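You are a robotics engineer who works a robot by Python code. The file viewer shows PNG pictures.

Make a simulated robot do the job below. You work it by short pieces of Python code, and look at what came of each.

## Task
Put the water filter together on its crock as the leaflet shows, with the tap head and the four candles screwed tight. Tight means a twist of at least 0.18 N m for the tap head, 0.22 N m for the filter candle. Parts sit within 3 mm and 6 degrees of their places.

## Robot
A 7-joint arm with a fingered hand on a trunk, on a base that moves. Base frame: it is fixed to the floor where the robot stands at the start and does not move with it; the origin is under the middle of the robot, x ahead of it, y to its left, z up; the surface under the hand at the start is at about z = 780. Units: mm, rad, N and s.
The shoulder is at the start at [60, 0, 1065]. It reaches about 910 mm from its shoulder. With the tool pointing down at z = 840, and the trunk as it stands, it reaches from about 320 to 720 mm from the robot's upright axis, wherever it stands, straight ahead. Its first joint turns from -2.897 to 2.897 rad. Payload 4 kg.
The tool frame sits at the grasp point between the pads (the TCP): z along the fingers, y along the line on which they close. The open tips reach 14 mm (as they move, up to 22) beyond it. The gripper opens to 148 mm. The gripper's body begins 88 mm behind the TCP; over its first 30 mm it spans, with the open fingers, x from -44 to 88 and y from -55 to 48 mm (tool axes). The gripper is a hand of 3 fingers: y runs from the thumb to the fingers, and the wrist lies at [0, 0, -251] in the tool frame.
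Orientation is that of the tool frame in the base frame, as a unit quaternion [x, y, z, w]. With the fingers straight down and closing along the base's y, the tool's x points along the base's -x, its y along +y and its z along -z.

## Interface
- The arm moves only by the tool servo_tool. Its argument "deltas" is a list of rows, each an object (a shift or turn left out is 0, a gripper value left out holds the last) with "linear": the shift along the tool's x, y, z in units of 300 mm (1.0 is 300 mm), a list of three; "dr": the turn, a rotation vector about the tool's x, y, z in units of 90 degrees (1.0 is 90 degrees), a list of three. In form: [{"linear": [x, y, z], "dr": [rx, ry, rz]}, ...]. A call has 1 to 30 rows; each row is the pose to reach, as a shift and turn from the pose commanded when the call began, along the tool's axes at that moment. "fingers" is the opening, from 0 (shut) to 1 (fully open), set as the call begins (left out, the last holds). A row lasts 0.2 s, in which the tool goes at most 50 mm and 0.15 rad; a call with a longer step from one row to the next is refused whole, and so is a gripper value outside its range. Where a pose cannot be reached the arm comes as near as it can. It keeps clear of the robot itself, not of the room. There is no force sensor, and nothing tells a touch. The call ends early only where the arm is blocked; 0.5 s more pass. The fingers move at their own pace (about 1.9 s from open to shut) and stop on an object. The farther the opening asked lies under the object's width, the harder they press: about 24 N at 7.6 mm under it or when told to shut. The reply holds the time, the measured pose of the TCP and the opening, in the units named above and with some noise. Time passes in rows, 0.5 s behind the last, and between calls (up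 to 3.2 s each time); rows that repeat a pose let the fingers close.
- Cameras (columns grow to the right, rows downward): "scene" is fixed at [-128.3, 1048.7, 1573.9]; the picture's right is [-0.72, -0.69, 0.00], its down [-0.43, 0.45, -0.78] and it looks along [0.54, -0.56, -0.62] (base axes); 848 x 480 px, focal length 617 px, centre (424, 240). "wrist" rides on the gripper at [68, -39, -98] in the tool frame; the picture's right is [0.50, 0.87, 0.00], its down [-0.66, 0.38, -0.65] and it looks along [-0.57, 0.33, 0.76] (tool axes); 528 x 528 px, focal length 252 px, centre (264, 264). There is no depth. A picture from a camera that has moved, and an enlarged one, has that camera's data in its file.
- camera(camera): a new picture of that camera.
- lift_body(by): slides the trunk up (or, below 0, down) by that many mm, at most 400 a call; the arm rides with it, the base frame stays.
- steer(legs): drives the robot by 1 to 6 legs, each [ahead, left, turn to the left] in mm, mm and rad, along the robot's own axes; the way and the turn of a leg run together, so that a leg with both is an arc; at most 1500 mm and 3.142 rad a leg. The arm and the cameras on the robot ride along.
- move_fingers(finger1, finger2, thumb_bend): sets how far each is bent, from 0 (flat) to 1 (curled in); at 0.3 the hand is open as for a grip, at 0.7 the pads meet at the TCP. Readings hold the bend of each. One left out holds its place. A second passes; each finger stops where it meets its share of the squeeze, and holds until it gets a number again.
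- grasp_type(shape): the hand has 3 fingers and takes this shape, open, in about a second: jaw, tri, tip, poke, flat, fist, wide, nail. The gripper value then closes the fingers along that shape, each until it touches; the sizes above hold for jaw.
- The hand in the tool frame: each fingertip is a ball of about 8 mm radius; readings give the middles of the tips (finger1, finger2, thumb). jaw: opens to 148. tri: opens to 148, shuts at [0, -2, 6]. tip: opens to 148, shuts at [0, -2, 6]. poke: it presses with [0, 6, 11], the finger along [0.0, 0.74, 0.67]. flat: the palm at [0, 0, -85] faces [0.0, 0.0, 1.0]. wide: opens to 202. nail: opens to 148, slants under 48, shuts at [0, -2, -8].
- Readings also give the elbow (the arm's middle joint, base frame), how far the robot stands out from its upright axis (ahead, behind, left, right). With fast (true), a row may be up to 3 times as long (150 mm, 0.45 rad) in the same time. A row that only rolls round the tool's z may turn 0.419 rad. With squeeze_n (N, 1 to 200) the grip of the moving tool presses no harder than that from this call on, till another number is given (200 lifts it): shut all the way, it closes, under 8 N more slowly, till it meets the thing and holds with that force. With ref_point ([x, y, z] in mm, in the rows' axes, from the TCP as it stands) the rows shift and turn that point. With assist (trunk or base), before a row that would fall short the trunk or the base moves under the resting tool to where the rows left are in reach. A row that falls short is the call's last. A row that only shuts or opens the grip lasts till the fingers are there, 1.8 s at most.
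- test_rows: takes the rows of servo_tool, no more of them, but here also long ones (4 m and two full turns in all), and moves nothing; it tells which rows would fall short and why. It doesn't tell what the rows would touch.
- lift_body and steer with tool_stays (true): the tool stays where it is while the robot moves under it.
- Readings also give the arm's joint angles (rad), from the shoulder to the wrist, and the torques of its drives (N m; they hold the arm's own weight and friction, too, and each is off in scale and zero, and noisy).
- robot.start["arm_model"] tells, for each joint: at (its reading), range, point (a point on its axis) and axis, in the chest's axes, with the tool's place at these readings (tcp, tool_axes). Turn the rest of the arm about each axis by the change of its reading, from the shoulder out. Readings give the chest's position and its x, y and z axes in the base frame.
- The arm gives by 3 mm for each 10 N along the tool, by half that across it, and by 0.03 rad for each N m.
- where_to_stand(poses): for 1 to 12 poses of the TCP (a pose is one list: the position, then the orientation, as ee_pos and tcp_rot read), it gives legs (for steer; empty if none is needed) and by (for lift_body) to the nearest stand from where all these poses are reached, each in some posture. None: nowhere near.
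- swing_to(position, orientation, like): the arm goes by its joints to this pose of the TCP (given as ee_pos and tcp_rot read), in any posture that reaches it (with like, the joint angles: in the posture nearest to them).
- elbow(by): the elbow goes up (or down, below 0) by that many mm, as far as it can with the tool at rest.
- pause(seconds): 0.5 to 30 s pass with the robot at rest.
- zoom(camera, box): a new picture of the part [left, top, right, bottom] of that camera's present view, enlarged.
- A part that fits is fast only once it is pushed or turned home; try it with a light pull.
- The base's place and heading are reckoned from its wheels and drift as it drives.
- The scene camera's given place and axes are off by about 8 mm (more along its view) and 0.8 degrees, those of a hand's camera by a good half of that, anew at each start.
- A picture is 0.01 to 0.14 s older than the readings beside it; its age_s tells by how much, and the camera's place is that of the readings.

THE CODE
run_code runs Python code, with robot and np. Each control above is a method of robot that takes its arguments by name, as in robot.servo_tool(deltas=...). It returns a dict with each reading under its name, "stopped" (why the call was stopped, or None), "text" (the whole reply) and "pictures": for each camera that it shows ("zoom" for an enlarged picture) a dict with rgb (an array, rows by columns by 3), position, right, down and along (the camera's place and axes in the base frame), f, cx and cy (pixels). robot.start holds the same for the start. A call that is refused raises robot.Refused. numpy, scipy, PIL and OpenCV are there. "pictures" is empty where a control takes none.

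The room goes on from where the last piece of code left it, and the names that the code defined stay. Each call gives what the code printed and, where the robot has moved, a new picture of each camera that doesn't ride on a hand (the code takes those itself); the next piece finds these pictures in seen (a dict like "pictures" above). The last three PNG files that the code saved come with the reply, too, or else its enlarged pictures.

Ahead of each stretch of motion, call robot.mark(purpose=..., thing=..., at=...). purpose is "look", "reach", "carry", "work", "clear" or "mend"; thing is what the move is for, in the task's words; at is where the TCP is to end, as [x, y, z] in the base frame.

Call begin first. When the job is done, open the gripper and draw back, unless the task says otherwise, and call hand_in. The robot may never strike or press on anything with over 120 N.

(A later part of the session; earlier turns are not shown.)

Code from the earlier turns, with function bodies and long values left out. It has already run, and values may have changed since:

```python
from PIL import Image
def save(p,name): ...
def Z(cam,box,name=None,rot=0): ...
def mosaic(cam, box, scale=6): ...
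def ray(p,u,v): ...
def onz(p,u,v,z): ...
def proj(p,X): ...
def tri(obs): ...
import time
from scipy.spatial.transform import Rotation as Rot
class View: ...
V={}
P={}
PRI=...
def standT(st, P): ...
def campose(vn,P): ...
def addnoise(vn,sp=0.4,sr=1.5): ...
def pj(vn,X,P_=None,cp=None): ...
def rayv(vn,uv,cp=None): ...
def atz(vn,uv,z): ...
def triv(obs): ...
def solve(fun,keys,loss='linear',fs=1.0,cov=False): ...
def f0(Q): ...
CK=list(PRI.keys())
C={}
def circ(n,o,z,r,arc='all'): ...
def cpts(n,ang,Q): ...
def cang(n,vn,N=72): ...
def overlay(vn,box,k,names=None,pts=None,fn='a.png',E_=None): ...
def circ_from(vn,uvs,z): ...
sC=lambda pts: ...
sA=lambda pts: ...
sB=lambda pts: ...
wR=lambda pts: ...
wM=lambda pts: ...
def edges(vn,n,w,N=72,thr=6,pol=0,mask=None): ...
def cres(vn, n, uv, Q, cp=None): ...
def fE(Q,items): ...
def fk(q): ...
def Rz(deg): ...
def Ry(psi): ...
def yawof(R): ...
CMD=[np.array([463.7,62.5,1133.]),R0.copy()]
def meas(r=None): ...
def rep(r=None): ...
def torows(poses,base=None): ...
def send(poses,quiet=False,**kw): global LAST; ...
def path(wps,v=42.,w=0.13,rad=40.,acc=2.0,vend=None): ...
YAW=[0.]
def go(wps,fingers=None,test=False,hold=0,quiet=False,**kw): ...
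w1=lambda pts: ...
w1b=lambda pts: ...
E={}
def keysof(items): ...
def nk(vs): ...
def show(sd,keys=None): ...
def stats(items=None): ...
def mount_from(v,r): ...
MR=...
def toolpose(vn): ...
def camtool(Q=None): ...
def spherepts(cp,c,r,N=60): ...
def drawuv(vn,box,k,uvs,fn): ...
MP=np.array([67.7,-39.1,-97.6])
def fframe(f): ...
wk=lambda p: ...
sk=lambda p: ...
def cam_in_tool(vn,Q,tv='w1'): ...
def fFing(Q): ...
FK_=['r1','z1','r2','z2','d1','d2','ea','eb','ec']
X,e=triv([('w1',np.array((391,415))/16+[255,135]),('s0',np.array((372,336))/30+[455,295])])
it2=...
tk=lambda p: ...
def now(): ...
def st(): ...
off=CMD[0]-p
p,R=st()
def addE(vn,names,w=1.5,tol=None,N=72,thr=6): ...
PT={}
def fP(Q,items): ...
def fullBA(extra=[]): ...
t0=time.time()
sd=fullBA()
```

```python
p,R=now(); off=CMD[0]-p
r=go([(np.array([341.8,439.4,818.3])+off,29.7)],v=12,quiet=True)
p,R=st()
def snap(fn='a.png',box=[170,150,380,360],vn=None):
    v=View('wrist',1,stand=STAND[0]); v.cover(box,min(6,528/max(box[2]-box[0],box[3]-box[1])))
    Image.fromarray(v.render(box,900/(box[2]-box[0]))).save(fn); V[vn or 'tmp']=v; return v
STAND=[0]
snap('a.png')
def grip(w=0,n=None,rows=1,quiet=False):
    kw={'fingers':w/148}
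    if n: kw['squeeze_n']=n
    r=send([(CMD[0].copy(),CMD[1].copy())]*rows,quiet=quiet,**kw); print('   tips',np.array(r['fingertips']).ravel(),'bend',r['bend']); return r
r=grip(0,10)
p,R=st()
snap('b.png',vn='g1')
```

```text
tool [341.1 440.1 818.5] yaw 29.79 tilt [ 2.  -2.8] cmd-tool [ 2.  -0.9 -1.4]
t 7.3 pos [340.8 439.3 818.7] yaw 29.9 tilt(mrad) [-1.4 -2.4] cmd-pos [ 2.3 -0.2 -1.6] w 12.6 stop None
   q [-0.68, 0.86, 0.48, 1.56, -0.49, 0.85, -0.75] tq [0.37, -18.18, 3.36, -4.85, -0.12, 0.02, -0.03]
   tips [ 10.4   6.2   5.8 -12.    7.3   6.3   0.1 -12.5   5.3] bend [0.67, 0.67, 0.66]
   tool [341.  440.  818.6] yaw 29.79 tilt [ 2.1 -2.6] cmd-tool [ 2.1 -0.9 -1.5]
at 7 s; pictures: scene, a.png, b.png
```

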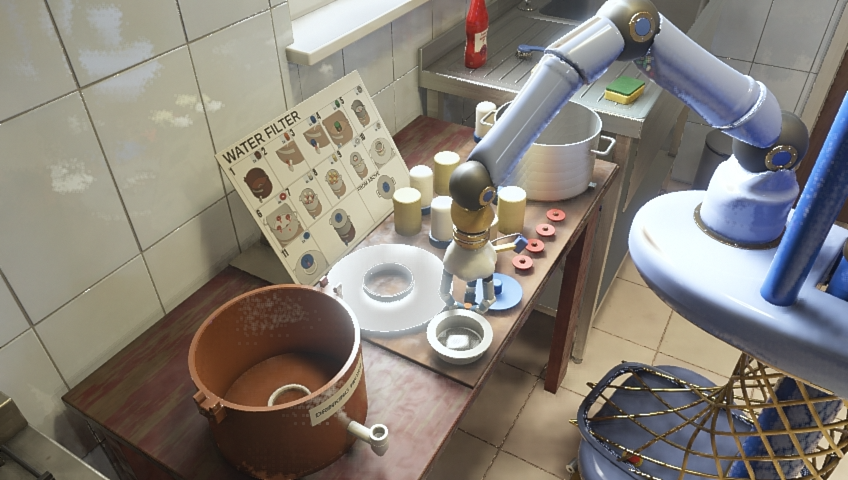

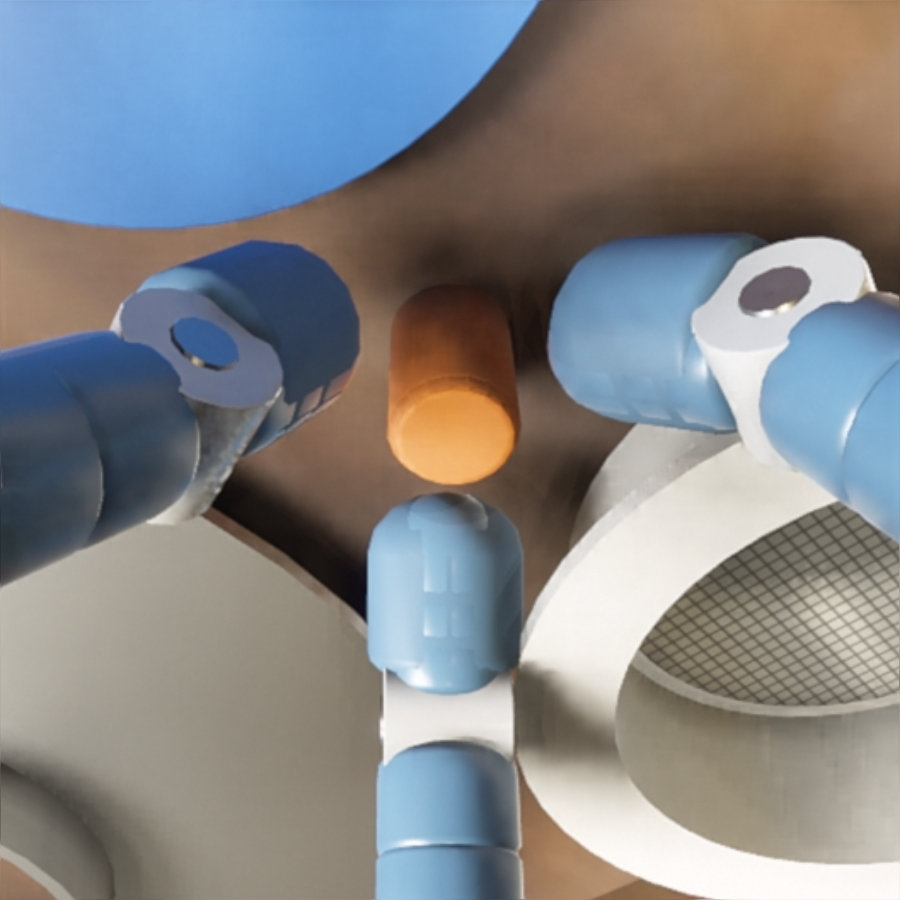

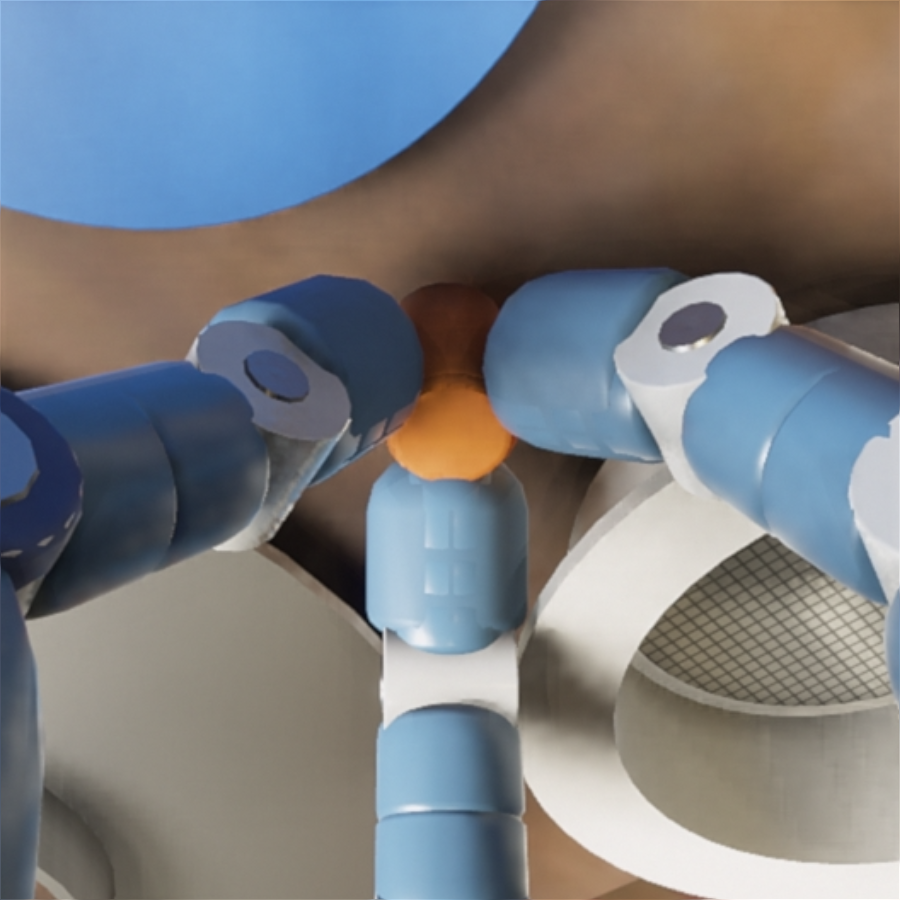

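```python
def pose7(p,psi): return list(map(float,p))+Rot.from_matrix(Ry(psi)).as_quat().tolist()
poses=[pose7((253,737,862),42),pose7((525,125,825),0),pose7((480,85,925),0),pose7((389,89,810),0),pose7((638,159,875),0),pose7((455,815,1140),40),pose7((455,815,1060),40),pose7((306,503,830),180),pose7((337,363,828),180),pose7((416,773,850),40),pose7((350,263,810),-120)]
print(robot.where_to_stand(poses=poses)['text'])
print(atz('s0',np.array([(616,165),(475,387),(419,479)],float),780))
print(atz('s0',np.array([(629,235),(634,215),(655,197),(690,190),(660,285),(740,335),(845,385)],float),880))
# crock wall silhouettes
for uv in sB([(1088,450),(1105,600),(1125,790),(75,650),(165,890),(215,1040)]):
    pos,d=rayv('s0',uv); t=((np.array([P['Rx'],P['Ry']])-pos[:2])@d[:2])/(d[:2]@d[:2]); X=pos+t*d; print(np.hypot(X[0]-P['Rx'],X[1]-P['Ry']),X[2])
```

```text
legs: None
by: None
[[ 413.6 -218.5  780. ]
 [ 237.3  543.8  780. ]
 [ 193.   721.8  780. ]]
[[ 202.   145.3  880. ]
 [ 225.8   81.9  880. ]
 [ 224.7   -2.1  880. ]
 [ 184.1  -72.8  880. ]
 [  96.6  234.4  880. ]
 [ -45.5  257.8  880. ]
 [-190.3  254.   880. ]]
117.31847530985343 911.0248294258956
117.43235256289728 855.6991545428375
117.19056172974385 779.2294019809602
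116.9980920211424 935.5396779663421
117.11942053362193 848.110149145815
118.52355279874035 788.723152700144
at 7 s; pictures: scene
```

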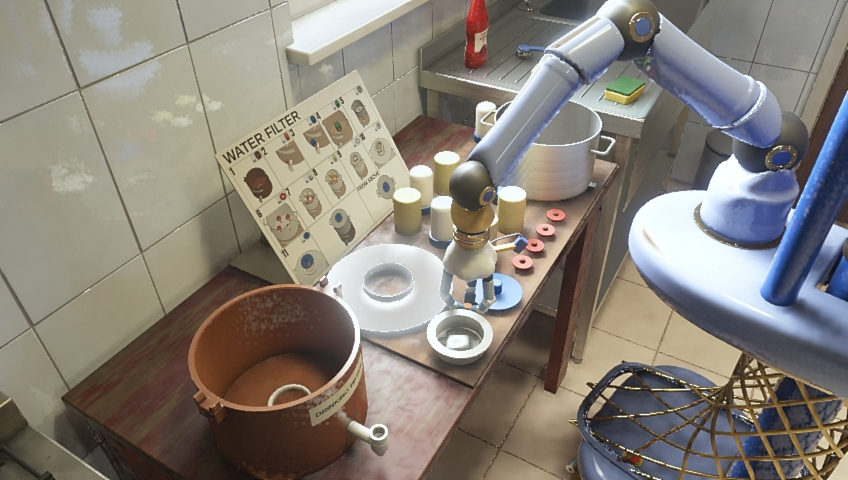

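```python
for sub in [[0,1,2,9],[0,1,2,3,9,10],[5],[5,3,10],[5,4],[6,4],[5,4,3],[5,7,8],[0,1,2,3,4,6,9,10]]:
    t0=time.time(); print(sub,robot.where_to_stand(poses=[poses[i] for i in sub])['text'].replace('\n',' '),round(time.time()-t0,1))
```

```text
[0, 1, 2, 9] legs: [[0.0, 375.0, 0.0]] by: 0.0 0.3
[0, 1, 2, 3, 9, 10] legs: [[0.0, 375.0, 0.0]] by: 0.0 0.2
[5] legs: [[0.0, 525.0, 0.0]] by: 0.0 0.2
[5, 3, 10] legs: [[0.0, 525.0, 0.0]] by: 0.0 0.2
[5, 4] legs: [[75.0, 375.0, 0.0], [0.0, 0.0, 0.262]] by: 0.0 0.2
[6, 4] legs: [[75.0, 375.0, 0.0], [0.0, 0.0, 0.262]] by: 0.0 0.2
[5, 4, 3] legs: [[75.0, 375.0, 0.0], [0.0, 0.0, 0.262]] by: 0.0 0.3
[5, 7, 8] legs: [[-75.0, 675.0, 0.0]] by: 0.0 0.2
[0, 1, 2, 3, 4, 6, 9, 10] legs: [[75.0, 300.0, 0.0], [0.0, 0.0, 1.047]] by: 0.0 0.2
at 7 s; pictures: scene
```

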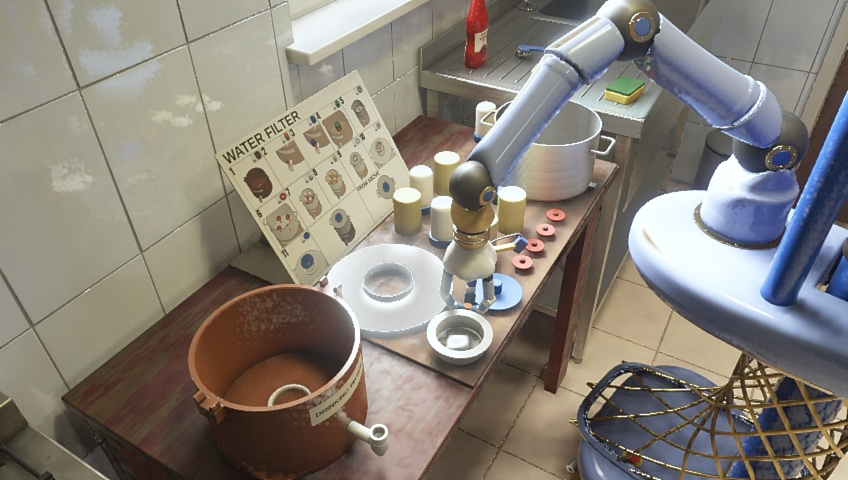

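```python
robot.mark(purpose='carry',thing='orange tap plug',at=[253,737,862])
p0,_=now()
r=robot.lift_body(by=80); LAST=r; print(r['text'])
p1,_=now(); CMD[0]=CMD[0]+[0,0,80]; st()
r=robot.steer(legs=[[0,390,0]],tool_stays=True); LAST=r; print(r['text'])
st()
snap('a.png',vn='g2')
```

```text
time_s: 8.8
ee_pos: [342.1, 438.6, 896.9]
tcp_rot: [-0.258, 0.966, -0.001, -0.001]
width: 12.7
shape: jaw
bend: [0.68, 0.67, 0.66]
fingertips: [[11.8, 6.6, 5.3], [-12.0, 7.3, 6.3], [0.1, -12.5, 5.3]]
joint angles: [-0.67, 0.864, 0.489, 1.559, -0.499, 0.846, -0.742]
joint torques: [1.05, -18.86, 3.47, -4.44, 0.03, 0.15, 0.03]
elbow: [267.3, 185.4, 1339.8]
trunk travel left (down, up): [-580.0, 10.0]
robot x, y, heading: [1.6, -1.1, -0.003]
stands out: [390.0, 285.0, 492.0, 261.0]
chest position: [0.5, -0.5, 1144.8]
chest axes: [[1.0, 0.0, 0.0], [0.0, 1.0, -0.0002], [0.0, 0.0002, 1.0]]
   tool [342.  438.9 897.2] yaw 29.69 tilt [ 1.3 -0.7] cmd-tool [ 1.1  0.2 -0.1]
time_s: 17.3
ee_pos: [340.8, 445.8, 898.8]
tcp_rot: [-0.261, 0.965, 0.0, 0.0]
width: 14.0
shape: jaw
bend: [0.68, 0.67, 0.66]
fingertips: [[11.3, 6.4, 4.7], [-12.2, 5.7, 5.3], [-0.7, -14.3, 4.8]]
joint angles: [0.274, 0.405, 0.482, 2.475, -0.56, 0.354, -1.384]
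joint torques: [0.78, -9.37, 1.39, -2.71, -0.14, 0.04, -0.05]
elbow: [216.4, 368.9, 1442.8]
trunk travel left (down, up): [-580.0, 10.0]
robot x, y, heading: [1.0, 391.9, 0.004]
stands out: [398.0, 285.0, 340.0, 296.0]
chest position: [-1.1, 395.1, 1143.8]
chest axes: [[1.0, 0.0079, 0.0], [-0.0079, 1.0, -0.0003], [0.0, 0.0003, 1.0]]
   tool [339.6 447.7 899.2] yaw 30.26 tilt [ 0.8 -2.1] cmd-tool [ 3.5 -8.5 -2.1]
at 17 s; pictures: scene, a.png
```

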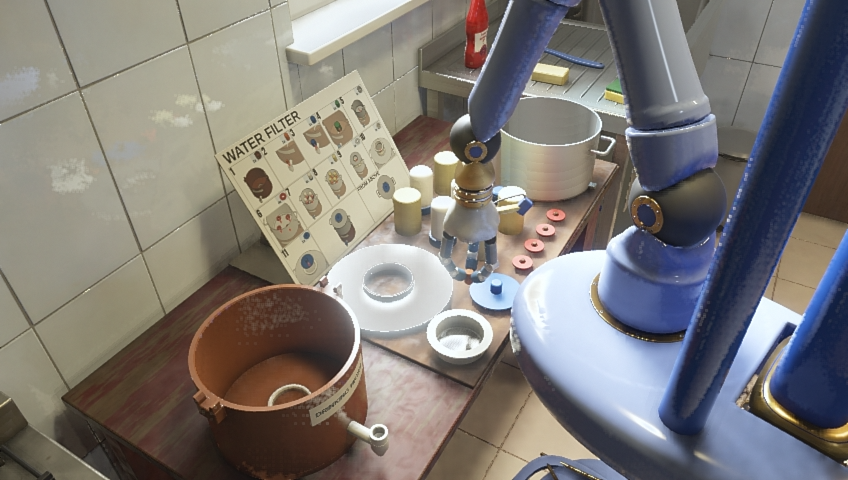

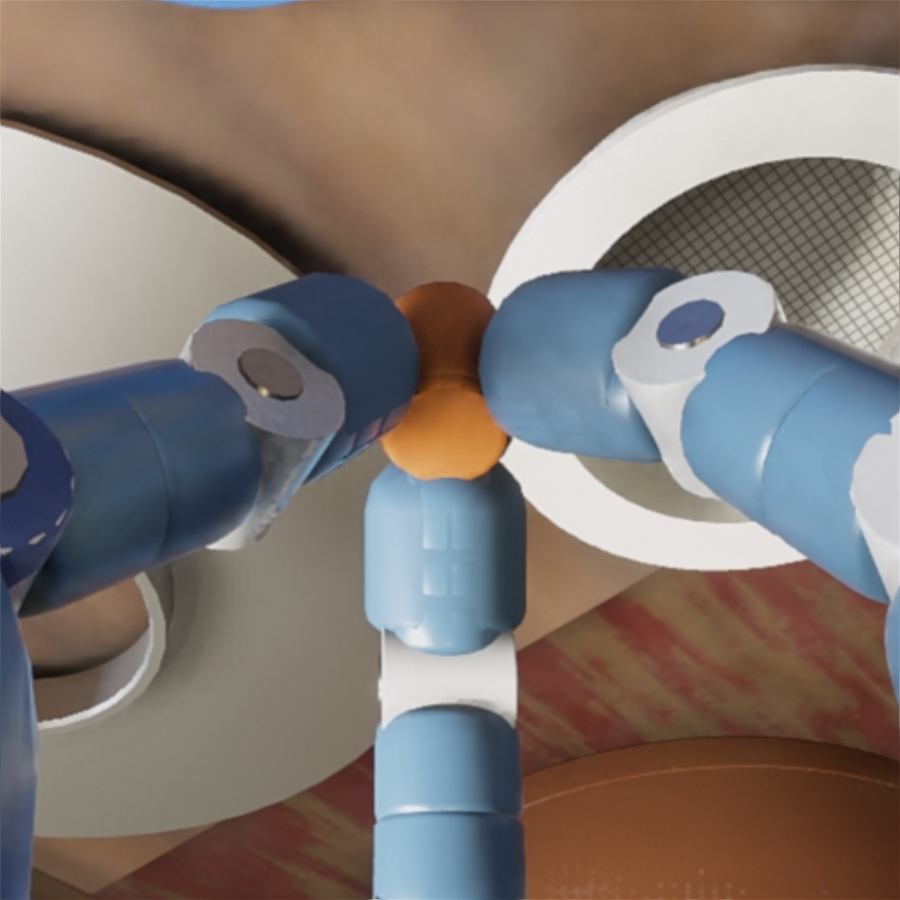

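```python
STAND[0]=1
P.update(b1x=0.,b1y=0.,b1a=0.); PRI.update(b1x=(0,8),b1y=(0,8),b1a=(0,12))
V['w3']=View('wrist',4,[0,0,528,440],stand=1); addnoise('w3')
overlay('w3',[0,0,528,440],2.6,fn='a.png')
```

```text
at 17 s; pictures: a.png
```

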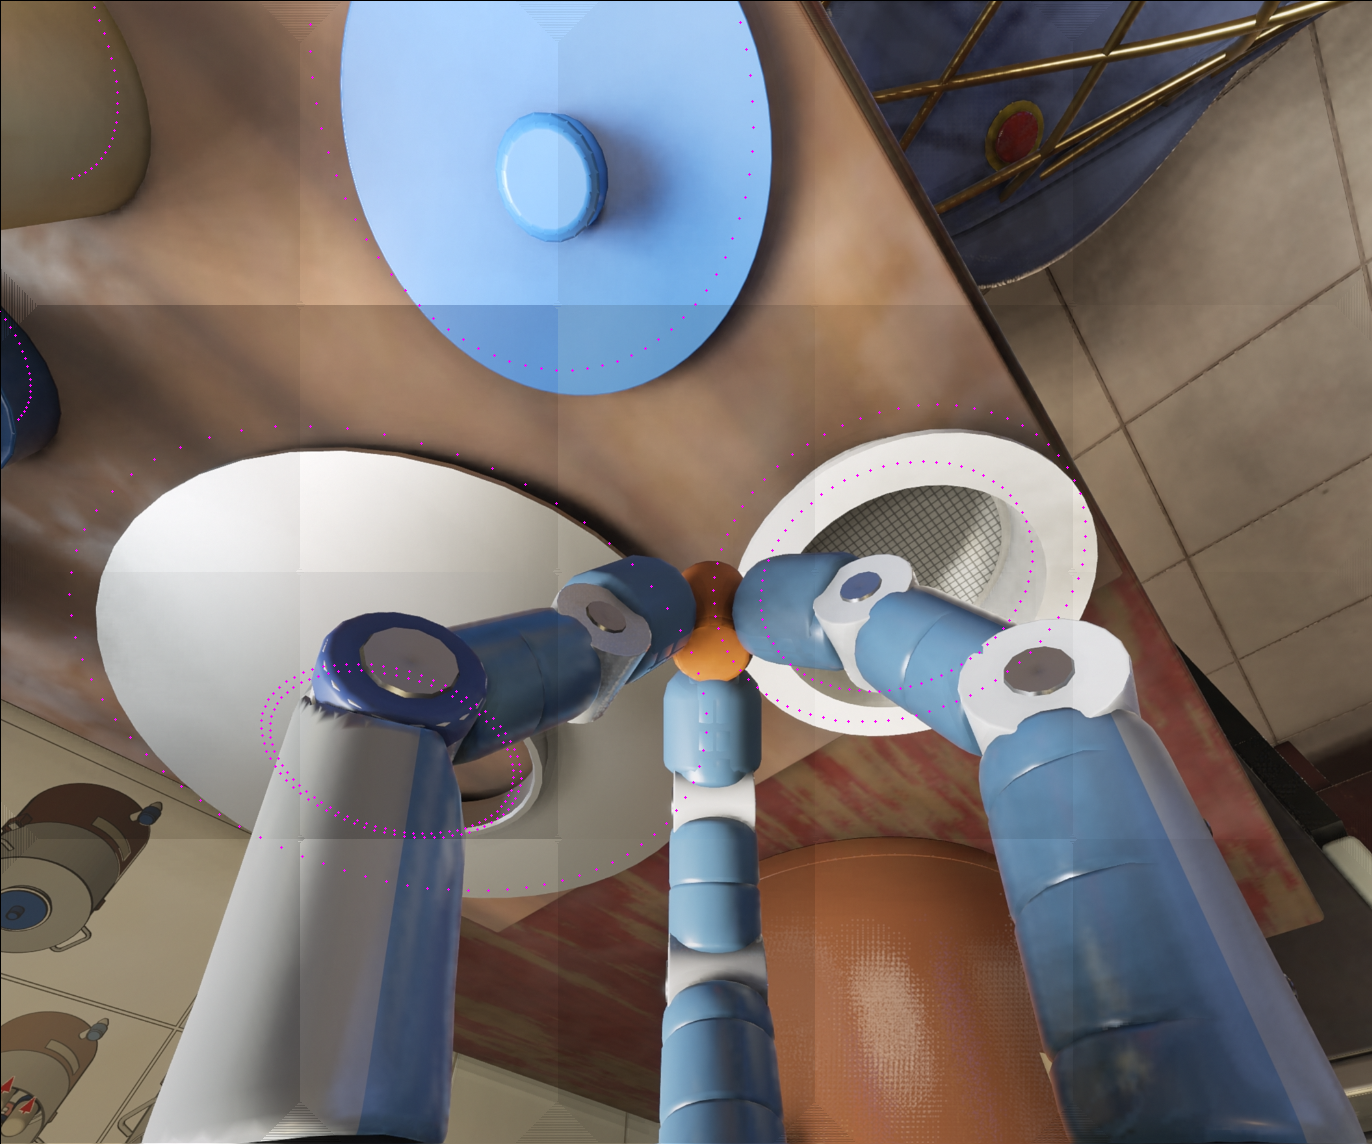

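```python
k3=lambda p:np.array(p)/2.6
E[('w3','K')]=k3([(341,100),(772,150),(585,395),(420,310)]);E[('w3','L')]=k3([(97,610),(330,450),(500,898)]);E[('w3','To')]=k3([(940,432),(1097,555),(870,736)])
def locate(vn,extra=[]):
    it=[(k,v) for k,v in E.items() if k[0]==vn and len(v)]; s=V[vn].stand
    sd=solve(lambda Q:fE(Q,it)/0.4,[f'b{s}x',f'b{s}y',f'b{s}a']+nk([vn])+extra,loss='cauchy',fs=2); show(sd); stats(it)
locate('w3'); addE('w3',['K','L','To'],1.5); locate('w3')
def W2R(X): # world -> reported frame of the present stand
    Rb,tb=standT(STAND[0],P); return Rb.T@(np.asarray(X,float)-tb)
def R2W(X):
    Rb,tb=standT(STAND[0],P); return Rb@np.asarray(X,float)+tb
def dyaw(): return np.degrees(P.get(f'b{STAND[0]}a',0)*1e-3)
def sync():
    p,R=now(); CMD[0],CMD[1]=p,R; y=yawof(R); YAW[0]=y+360*np.round((YAW[0]-y)/360)
def gow(wps,sy=True,**kw):
    if sy: sync()
    return go([(W2R(W[0]),None if W[1] is None else W[1]-dyaw())+tuple(W[2:]) for W in wps],**kw)
def stw():
    p,R=now(); p=R2W(p); print('   WORLD tool',p,'yaw %.2f'%(yawof(R)+dyaw()),'tilt',R[:2,2]*1e3); return p,R
stw()
gow([((262,600,900),38),((250,725,900),42.4)],test=True)
```

```text
b1x=1.1±0.6, b1y=-8.2±0.5, b1a=-4.5±2.0, w3_x=0.0±0.4, w3_y=-0.0±0.4, w3_z=-0.5±0.2, w3_rx=-0.4±1.3, w3_ry=-0.9±1.3, w3_rz=-0.1±1.5
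w3/K:4 0.26; w3/L:3 0.20; w3/To:3 0.38
b1x=1.0±0.5, b1y=-8.1±0.5, b1a=-5.2±1.5, w3_x=0.0±0.4, w3_y=-0.0±0.4, w3_z=-0.8±0.1, w3_rx=-0.3±0.7, w3_ry=-2.0±0.6, w3_rz=-0.1±1.5
w3/K:49 0.07; w3/L:50 0.18; w3/To:52 0.35
   WORLD tool [340.4 439.9 899.2] yaw 29.96 tilt [ 0.8 -2.1]
10 every row is in reach
fingertips at the last pose, as now bent (base frame): [[236.0, 727.0, 894.0], [253.0, 743.0, 894.0], [257.0, 720.0, 894.0]]
at 17 s; pictures: scene
```

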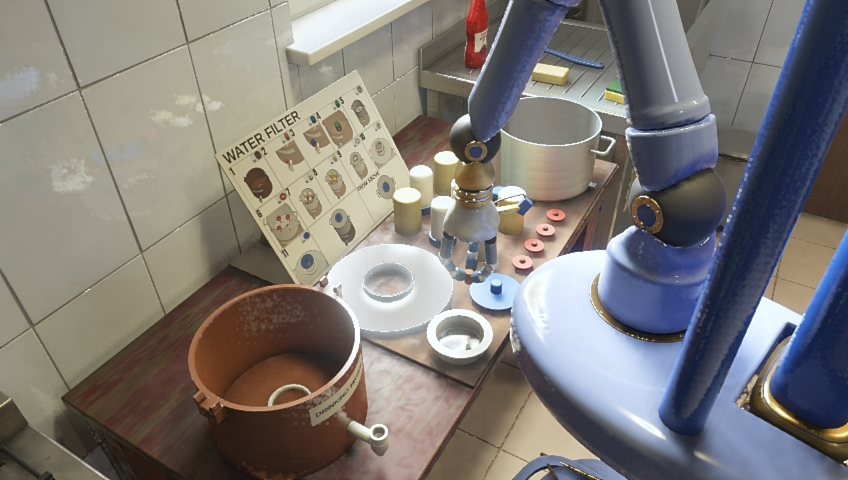

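```python
r=gow([((251,737,922),42.4)])
stw()
P.update(Ax=253.4,Ay=737.4,zA=850.,rAo=12.8,rAi=8.5); circ('Ao','A','zA','rAo'); circ('Ai','A','zA','rAi','near')
V['w4']=View('wrist',3,[0,0,528,400],stand=1); V['w4'].cover([200,120,350,280],6); addnoise('w4')
overlay('w4',[0,0,528,440],2.2,fn='a.png'); overlay('w4',[210,130,340,280],7,fn='b.png')
```

```text
t 19.8 pos [246.9 744.2 919.2] yaw 42.5 tilt(mrad) [-1.1 -2.6] cmd-pos [1.8 0.1 2.8] w 14.0 stop None
   q [-0.57, 0.58, 0.6, 2.08, -0.53, 0.64, -0.77] tq [0.48, -13.98, 2.61, -3.88, -0.01, 0.05, -0.06]
   WORLD tool [248.8 738.  918.4] yaw 42.14 tilt [-3.1 -1.8]
at 20 s; pictures: scene, a.png, b.png
```

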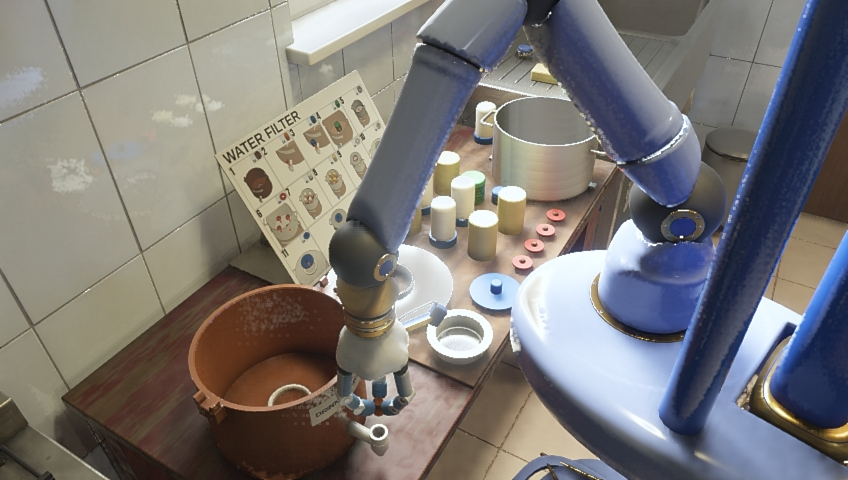

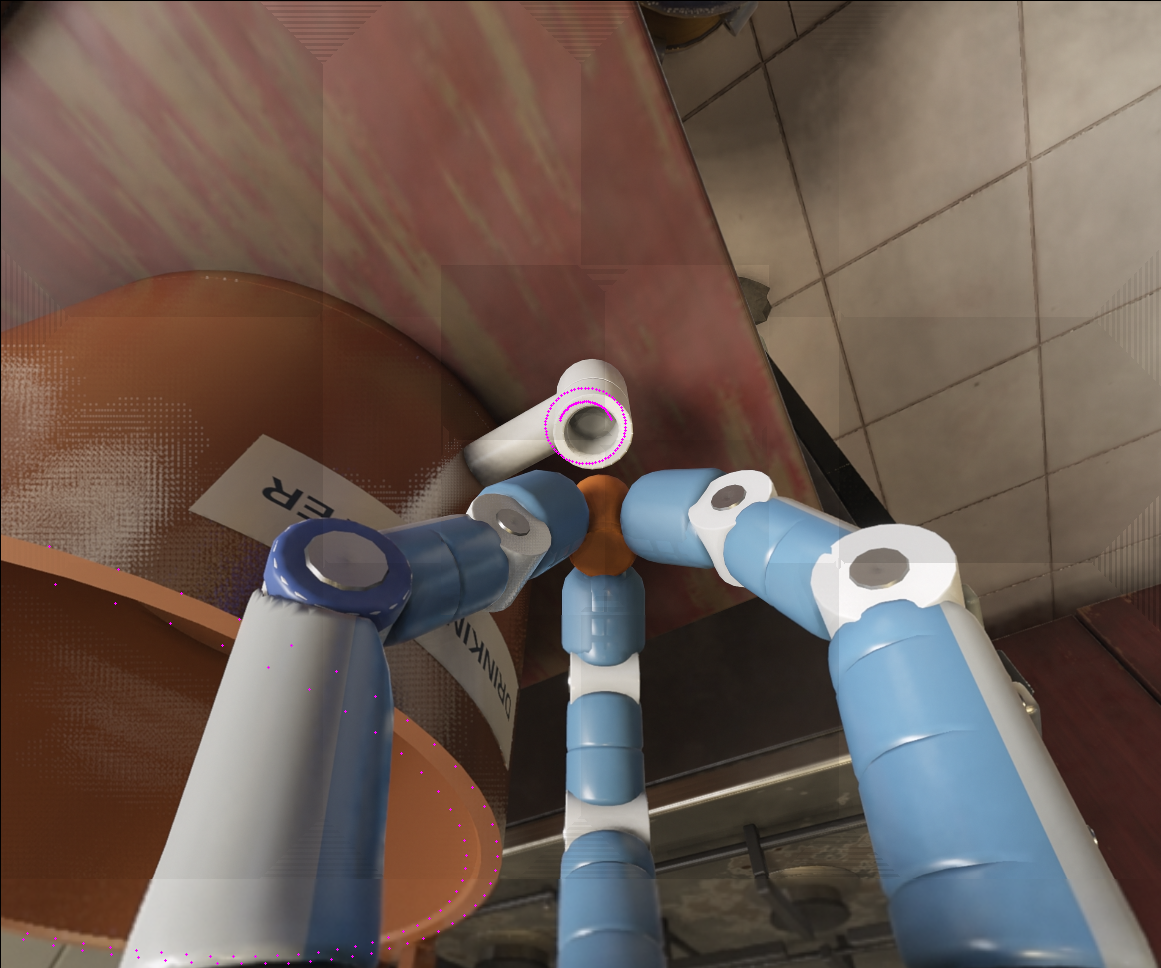

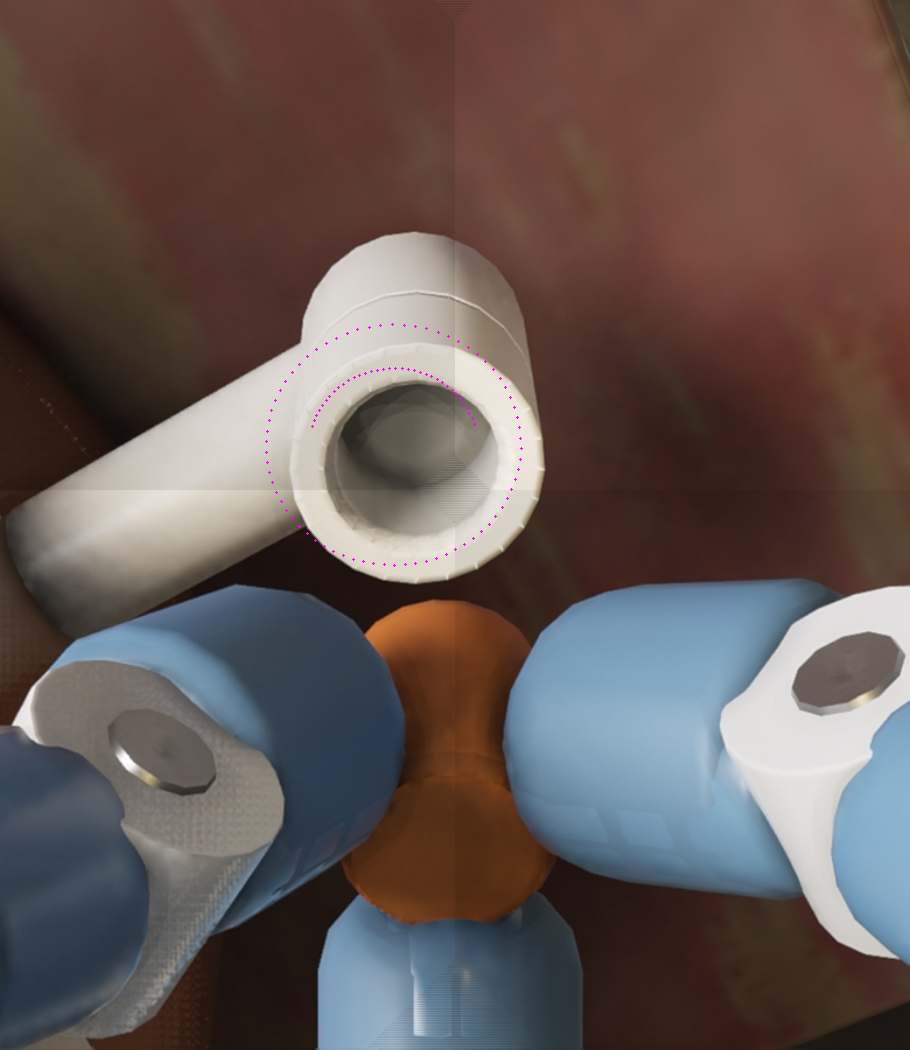

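```python
V['s4']=View('scene',6,[340,380,420,460])
k4=lambda p:np.array(p)/7+[210,130]
E[('w4','Ao')]=k4([(290,468),(418,343),(544,462),(415,582),(325,380),(510,545)])
E[('s0','Ao')]=tk([(470,450),(630,306),(768,420),(610,562),(505,355),(735,500)])
addE('w4',['Ro'],3.0)
it=[(k,E[k]) for k in [('w4','Ao'),('s0','Ao'),('w4','Ro')]]
sd=solve(lambda Q:fE(Q,it)/0.4,['Ax','Ay','zA','rAo']+nk(['w4']),loss='cauchy',fs=2); show(sd); stats(it)
addE('w4',['Ro'],1.5); 
sd=fullBA(['b1x','b1y','b1a']); show(sd,CK+nk(['w3','w4'])+['b1x','b1y','b1a','Ax','Ay','zA','rAo','Rx','Ry','zR','rRo'])
print('bore',circ_from('w4',k4([(336,450),(360,402),(418,381),(470,398),(498,450),(420,536)]),P['zA']-1),circ_from('s0',tk([(523,450),(560,510),(615,528),(680,505),(718,430)]),P['zA']-1))
overlay('s4',[345,380,415,460],13,names=['Ao'],fn='a.png')
```

```text
Ax=252.4±0.2, Ay=738.5±0.3, zA=851.3±0.5, rAo=12.8±0.1, w4_x=0.3±0.2, w4_y=-1.0±0.3, w4_z=0.1±0.2, w4_rx=1.1±0.9, w4_ry=-2.2±0.8, w4_rz=-3.0±1.2
w4/Ao:6 0.10; s0/Ao:6 0.15; w4/Ro:30 0.17
sx=5.1±1.3, sy=3.5±0.7, sz=-20.5±1.5, srx=3.7±0.6, sry=5.1±1.2, srz=19.3±0.9, wx=-5.4±0.2, wy=1.9±0.3, wz=-0.2±0.4, wrx=6.4±0.8, wry=-5.0±1.1, wrz=-2.1±1.2, w3_x=-0.1±0.4, w3_y=0.4±0.4, w3_z=-0.7±0.2, w3_rx=-0.0±1.0, w3_ry=-0.8±0.9, w3_rz=0.7±1.2, w4_x=0.1±0.4, w4_y=-0.4±0.4, w4_z=0.3±0.3, w4_rx=1.0±1.1, w4_ry=-1.0±1.1, w4_rz=-0.9±1.4, b1x=1.2±0.5, b1y=-8.5±0.5, b1a=-5.7±1.4, Ax=252.2±0.6, Ay=738.9±0.6, zA=851.3±0.8, rAo=12.8±0.1, Rx=415.9±0.7, Ry=773.9±0.6, zR=942.1±0.5, rRo=117.6±0.2
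bore [252.2 738.6   8.3   0.1] [251.6 739.    8.4   0.1]
at 20 s; pictures: a.png
```

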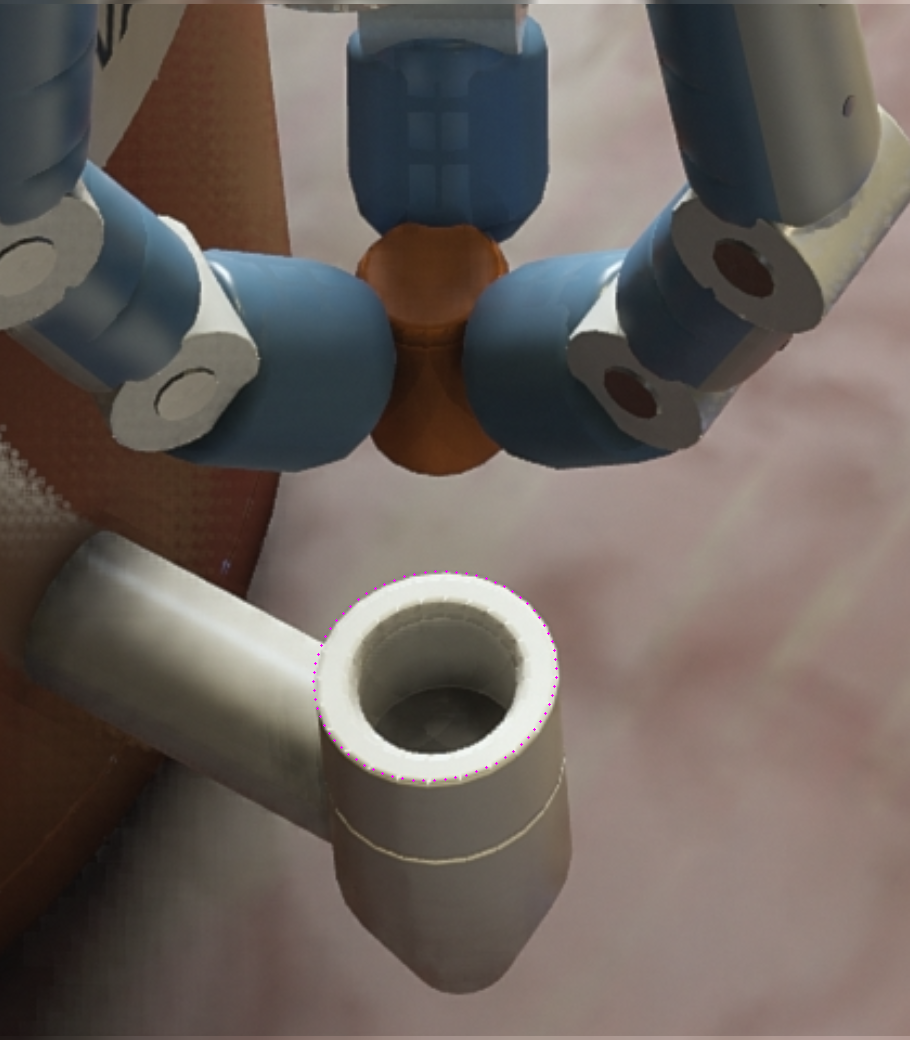

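```python
s4=lambda p:np.array(p)/13+[345,380]
P.update(hx=249.,hy=738.,hz=893.,hr=7.9,tx_=249.,ty_=738.,tz_=916.)
C['hb']=('hx','hy','hz','hr','all'); C['ht']=('tx_','ty_','tz_','hr','all')
it=[(('w4','hb'),k4([(368,635),(400,610),(440,600),(490,610),(528,645)])),(('s4','hb'),s4([(373,437),(400,463),(440,475),(470,470),(498,451)])),
    (('w4','ht'),k4([(344,865),(370,902),(420,923),(470,921),(520,902),(552,860)])),(('s4','ht'),s4([(357,272),(380,236),(430,223),(480,230),(508,270)]))]
sd=solve(lambda Q:fE(Q,it)/0.2,['hx','hy','hz','tx_','ty_','tz_']); show(sd); stats(it)
def toolw(vn):
    pw,Rw=campose(vn,P); pc,Rc=camtool(); Rt=Rw@Rc.T; return pw-Rt@pc,Rt
print(toolw('w4')[0]); stw()
for z in [834,837,840]: print(z,circ_from('w4',k4([(343,430),(365,467),(420,487),(470,465),(490,432)]),z),circ_from('s4',s4([(375,728),(400,698),(445,686),(485,693),(505,708)]),z))
```

```text
hx=250.0±0.1, hy=736.6±0.1, hz=897.1±0.2, tx_=250.1±0.1, ty_=736.4±0.1, tz_=917.2±0.1
w4/hb:5 0.16; s4/hb:5 0.18; w4/ht:6 0.19; s4/ht:5 0.12
[249.3 737.4 918.8]
   WORLD tool [249.1 737.7 918.4] yaw 42.11 tilt [-3.1 -1.8]
834 [252.7 741.2   8.2   0. ] [254.  737.3   8.2   0.1]
837 [252.3 739.9   8.1   0. ] [252.4 738.5   8.1   0.1]
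840 [252.  738.6   7.9   0. ] [250.9 739.8   8.1   0.1]
at 20 s; pictures: none, as the robot has not moved
```

```python
p,R=now(); p=R2W(p)
tgt=p+[2.2,2.3,-38]
r=gow([(tgt,42.4)],v=20)
stw()
V['w5']=View('wrist',6,[235,150,320,275],stand=1); addnoise('w5'); V['s5']=View('scene',6,[340,390,420,465])
overlay('w5',[235,150,320,275],8,names=['Ao'],fn='a.png'); overlay('s5',[355,400,405,455],18,names=['Ao'],fn='b.png')
```

```text
t 21.0 pos [251.1 745.6 884.3] yaw 42.9 tilt(mrad) [1.1 2.6] cmd-pos [-2.4  2.  -3.9] w 14.1 stop None
   q [-0.63, 0.66, 0.52, 2.07, -0.61, 0.56, -0.72] tq [-0.01, -14.72, 2.32, -3.18, -0.15, 0.02, 0.04]
   WORLD tool [254.5 738.9 885.3] yaw 42.60 tilt [2.3 4.8]
at 21 s; pictures: scene, a.png, b.png
```

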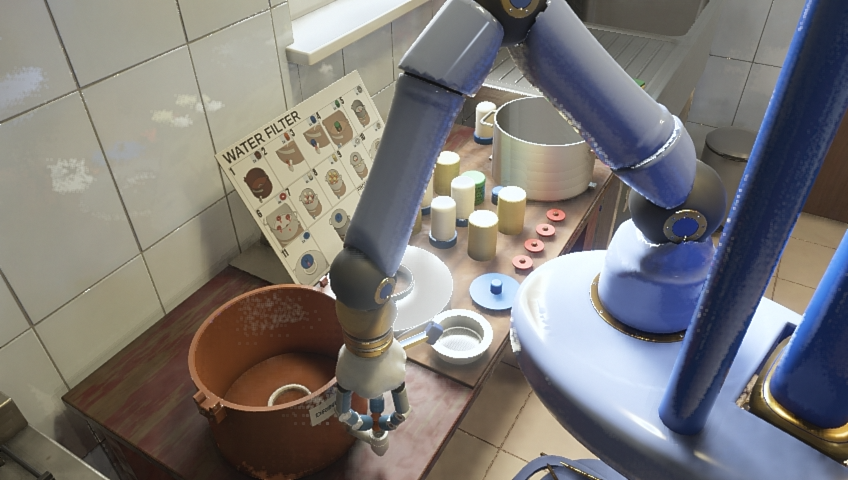

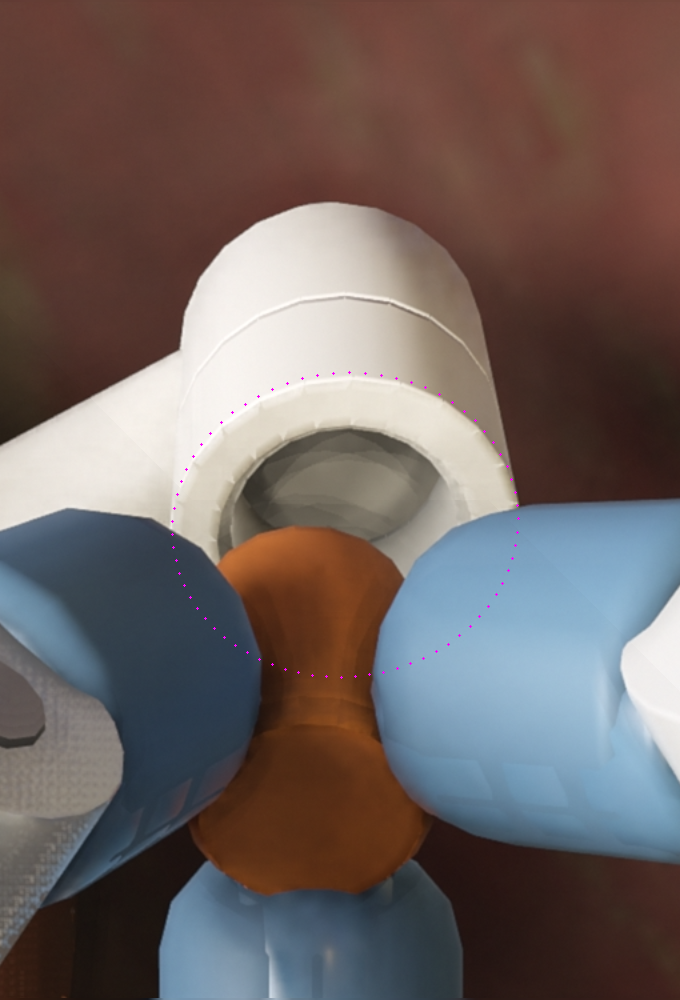

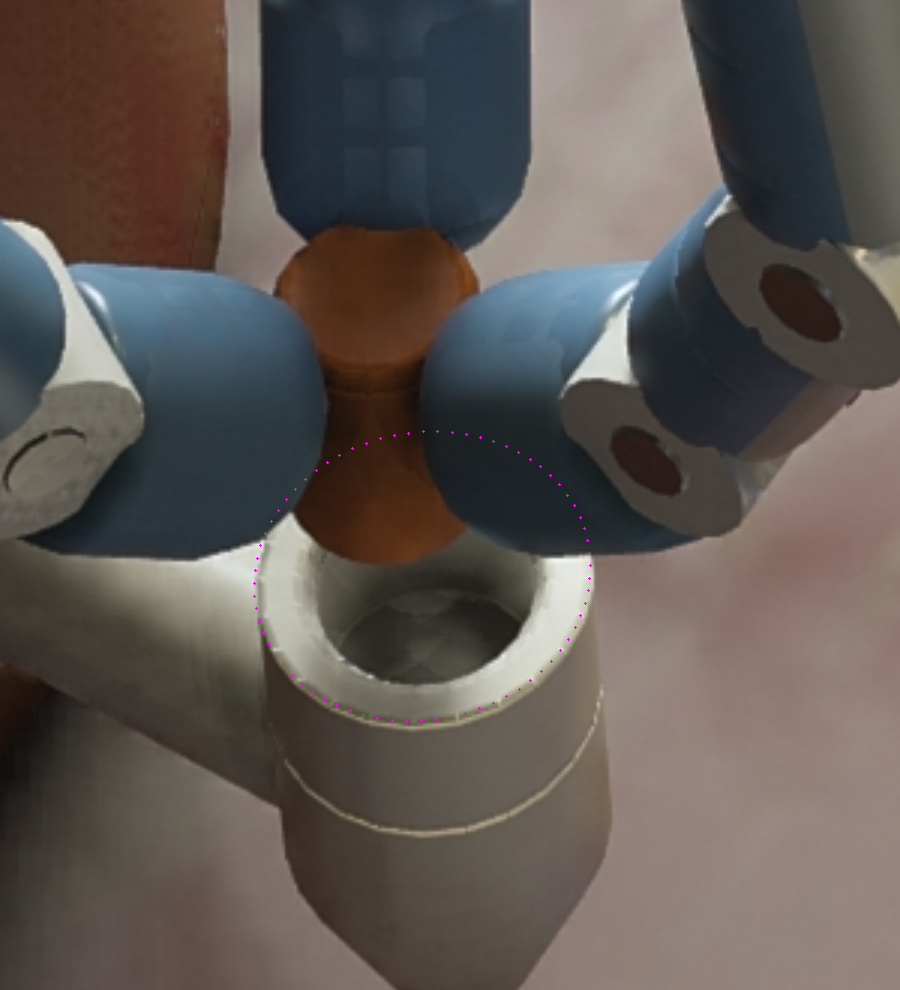

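```python
HIST=[]
def rec(tag=''):
    p,R=now(); e=p-CMD[0]; er=Rot.from_matrix(R@CMD[1].T).as_rotvec()*1e3
    HIST.append(dict(tag=tag,cmd=CMD[0].copy(),cR=CMD[1].copy(),p=p,R=R,q=np.array(LAST['joint angles']),stand=STAND[0]))
    print('   WORLD',R2W(p),'yaw %.1f'%(yawof(R)+dyaw()),'tilt',R[:2,2]*1e3,'| act-cmd',e,er)
    return R2W(p),R
# restore the accumulated commanded pose
CMD[0]=W2R([253.2,739.3,884.]); CMD[1]=Rot.from_rotvec([-0.0005,-0.002,0.005]).as_matrix()@CMD[1]
rec()
def rel(d,dyaw_=0,**kw):
    Rb,_=standT(STAND[0],P)
    return go([(CMD[0]+Rb.T@np.asarray(d,float),YAW[0]+dyaw_)],**kw)
YAW[0]=yawof(CMD[1])
r=rel([-3.4,1.2,-6.5],v=5,quiet=True); rec()
V['s5']=View('scene',6,[340,390,420,465]);V['w5']=View('wrist',6,[235,150,320,275],stand=1)
overlay('w5',[235,150,320,275],8,names=['Ao'],fn='a.png'); overlay('s5',[355,400,405,455],18,names=['Ao'],fn='b.png')
```

```text
WORLD [254.5 738.9 885.3] yaw 42.6 tilt [2.3 4.8] | act-cmd [ 1.3 -0.4  1.3] [ 5.3 -0.3 -1.6]
   WORLD [250.2 741.6 877.1] yaw 42.7 tilt [4.  5.1] | act-cmd [ 0.4  1.1 -0.4] [ 5.1 -4.   0.3]
at 22 s; pictures: scene, a.png, b.png
```

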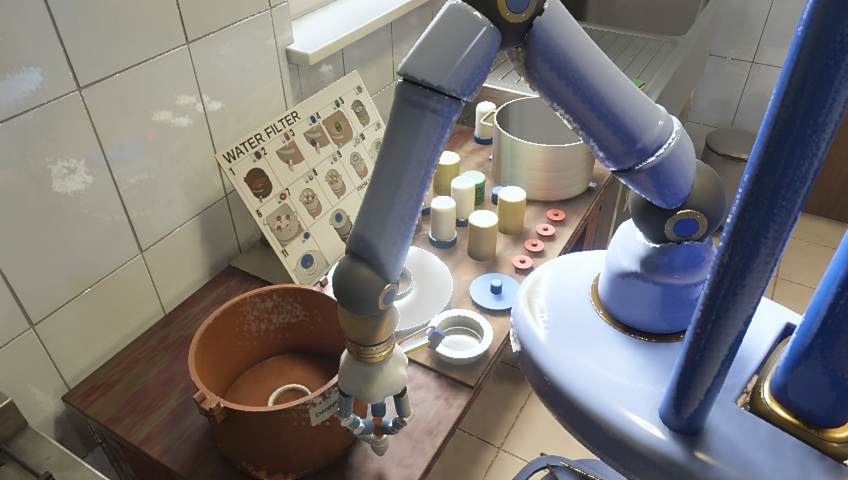

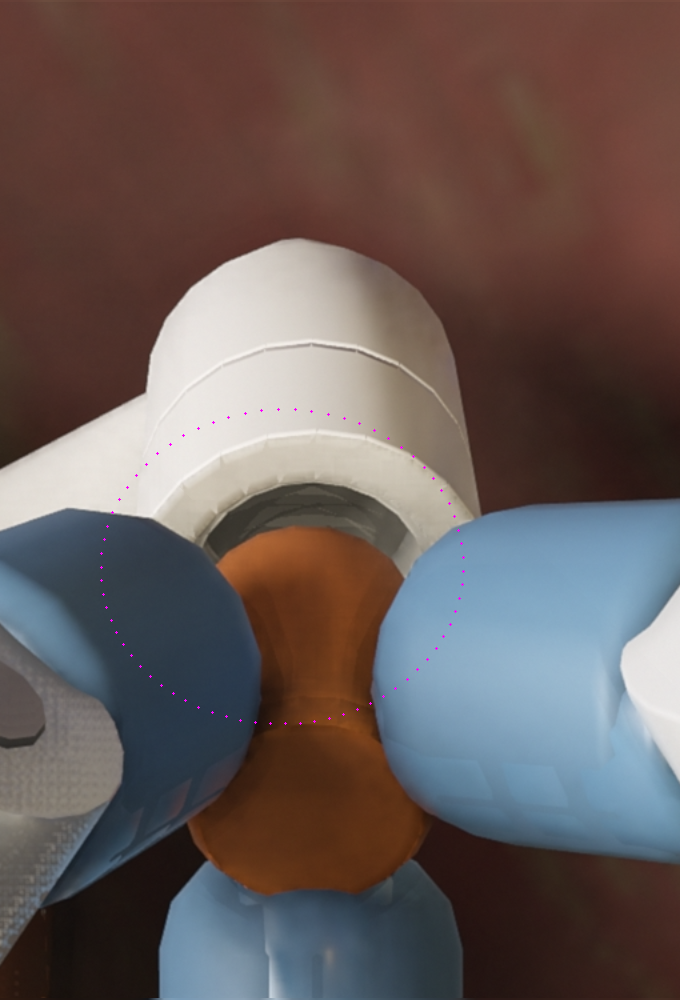

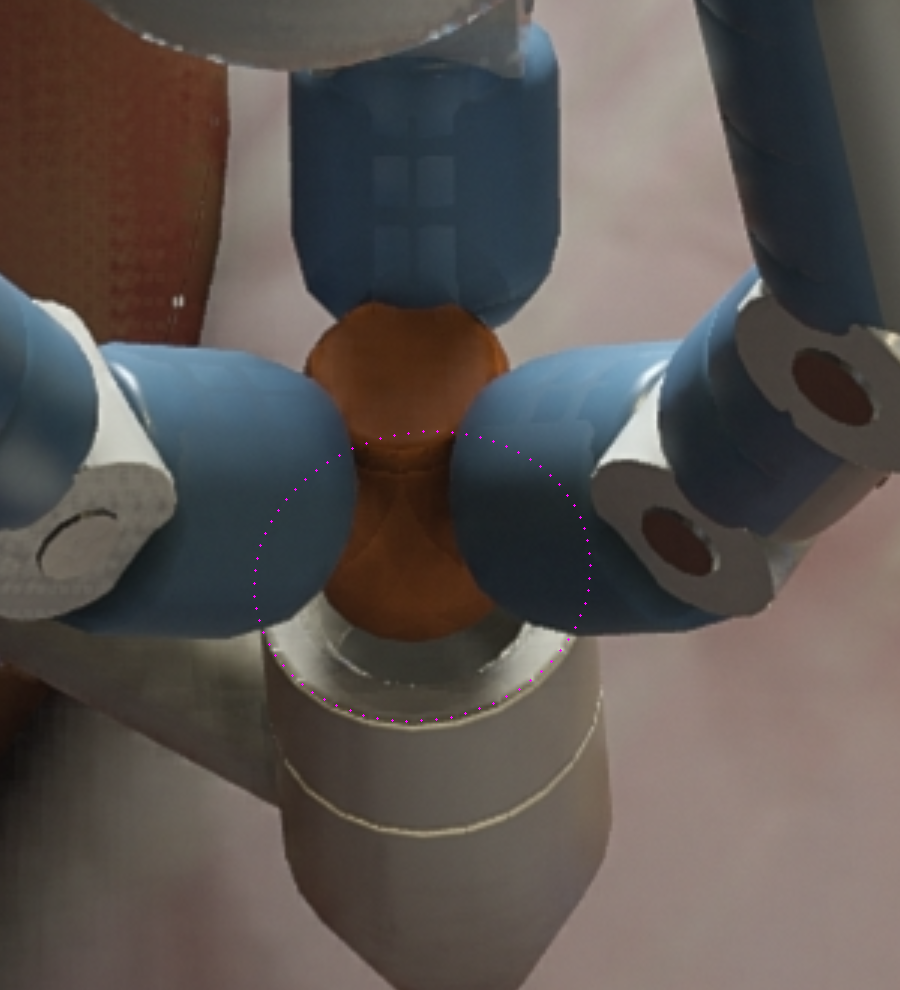

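```python
X0=np.array([P['tx_'],P['ty_'],P['tz_']])
np.set_printoptions(precision=2)
print('pred cmd',pj('s0',X0),pj('s0',X0+[2.2,2.3,-38]),pj('s0',X0+[2.2-3.4,2.3+1.2,-44.5]))
print('pred readings',pj('s0',X0+[5.4,1.2,-33.1]),pj('s0',X0+[1.1,3.9,-41.3]))
print('obs',s4((432.5,223))+[0,0],np.array((377,226))/18+[355,400],np.array((407,304))/18+[355,400],' (top edge, obs0 offset',pj('s0',X0)-s4((432.5,223)),')')
# present pose from wrist picture (tap) + scene picture (plug)
addnoise('w5',1.5,3)
k5=lambda p:np.array(p)/8+[235,150]; s5=lambda p:np.array(p)/18+[355,400]
tap5=k5([(160,513),(215,462),(315,430),(410,455),(470,513)])
hb_t=toolw('w4')[1].T@(np.array([P['hx'],P['hy'],P['hz']])-toolw('w4')[0]); ht_t=toolw('w4')[1].T@(X0-toolw('w4')[0]); print(hb_t,ht_t)
sb=s5([(325,596),(360,628),(420,640),(465,632),(495,612)]); stp=s5([(305,368),(330,320),(405,302),(470,312),(508,368)])
def f5(Q):
    pw,Rw=campose('w5',Q); pc,Rc=camtool(Q); Rt=Rw@Rc.T; pt=pw-Rt@pc; Q=dict(Q)
    Q['hx'],Q['hy'],Q['hz']=pt+Rt@hb_t; Q['tx_'],Q['ty_'],Q['tz_']=pt+Rt@ht_t
    return np.r_[cres('w5','Ao',tap5,Q)/0.3,cres('s5','hb',sb,Q)/0.15,cres('s5','ht',stp,Q)/0.15]
sd=solve(f5,nk(['w5'])); show(sd); print(f5(P)); pt,Rt=toolw('w5'); print('tool',pt,'plug bottom',pt+Rt@hb_t,'bore',P['Ax'],P['Ay'])
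np.set_printoptions(precision=1)
```

```text
pred cmd [378.05 401.81] [377.32 419.49] [378.69 424.39]
pred readings [376.07 415.42] [377.17 422.17]
obs [378.27 397.15] [375.94 412.56] [377.61 416.89]  (top edge, obs0 offset [-0.22  4.65] )
[-0.05 -1.   21.68] [ 0.02 -1.24  1.55]
w5_x=1.5±0.4, w5_y=-1.8±0.3, w5_z=-1.0±0.3, w5_rx=-0.2±2.8, w5_ry=0.1±2.8, w5_rz=-0.6±3.0
[-1.66 -0.71  2.15  1.55  0.42 -0.59 -0.2   0.43  2.15  2.44 -0.97  2.34
 -1.05  1.26  0.57]
tool [251.72 739.71 876.05] plug bottom [252.52 739.11 854.36] bore 252.17498563170673 738.9334977700976
at 22 s; pictures: none, as the robot has not moved
```

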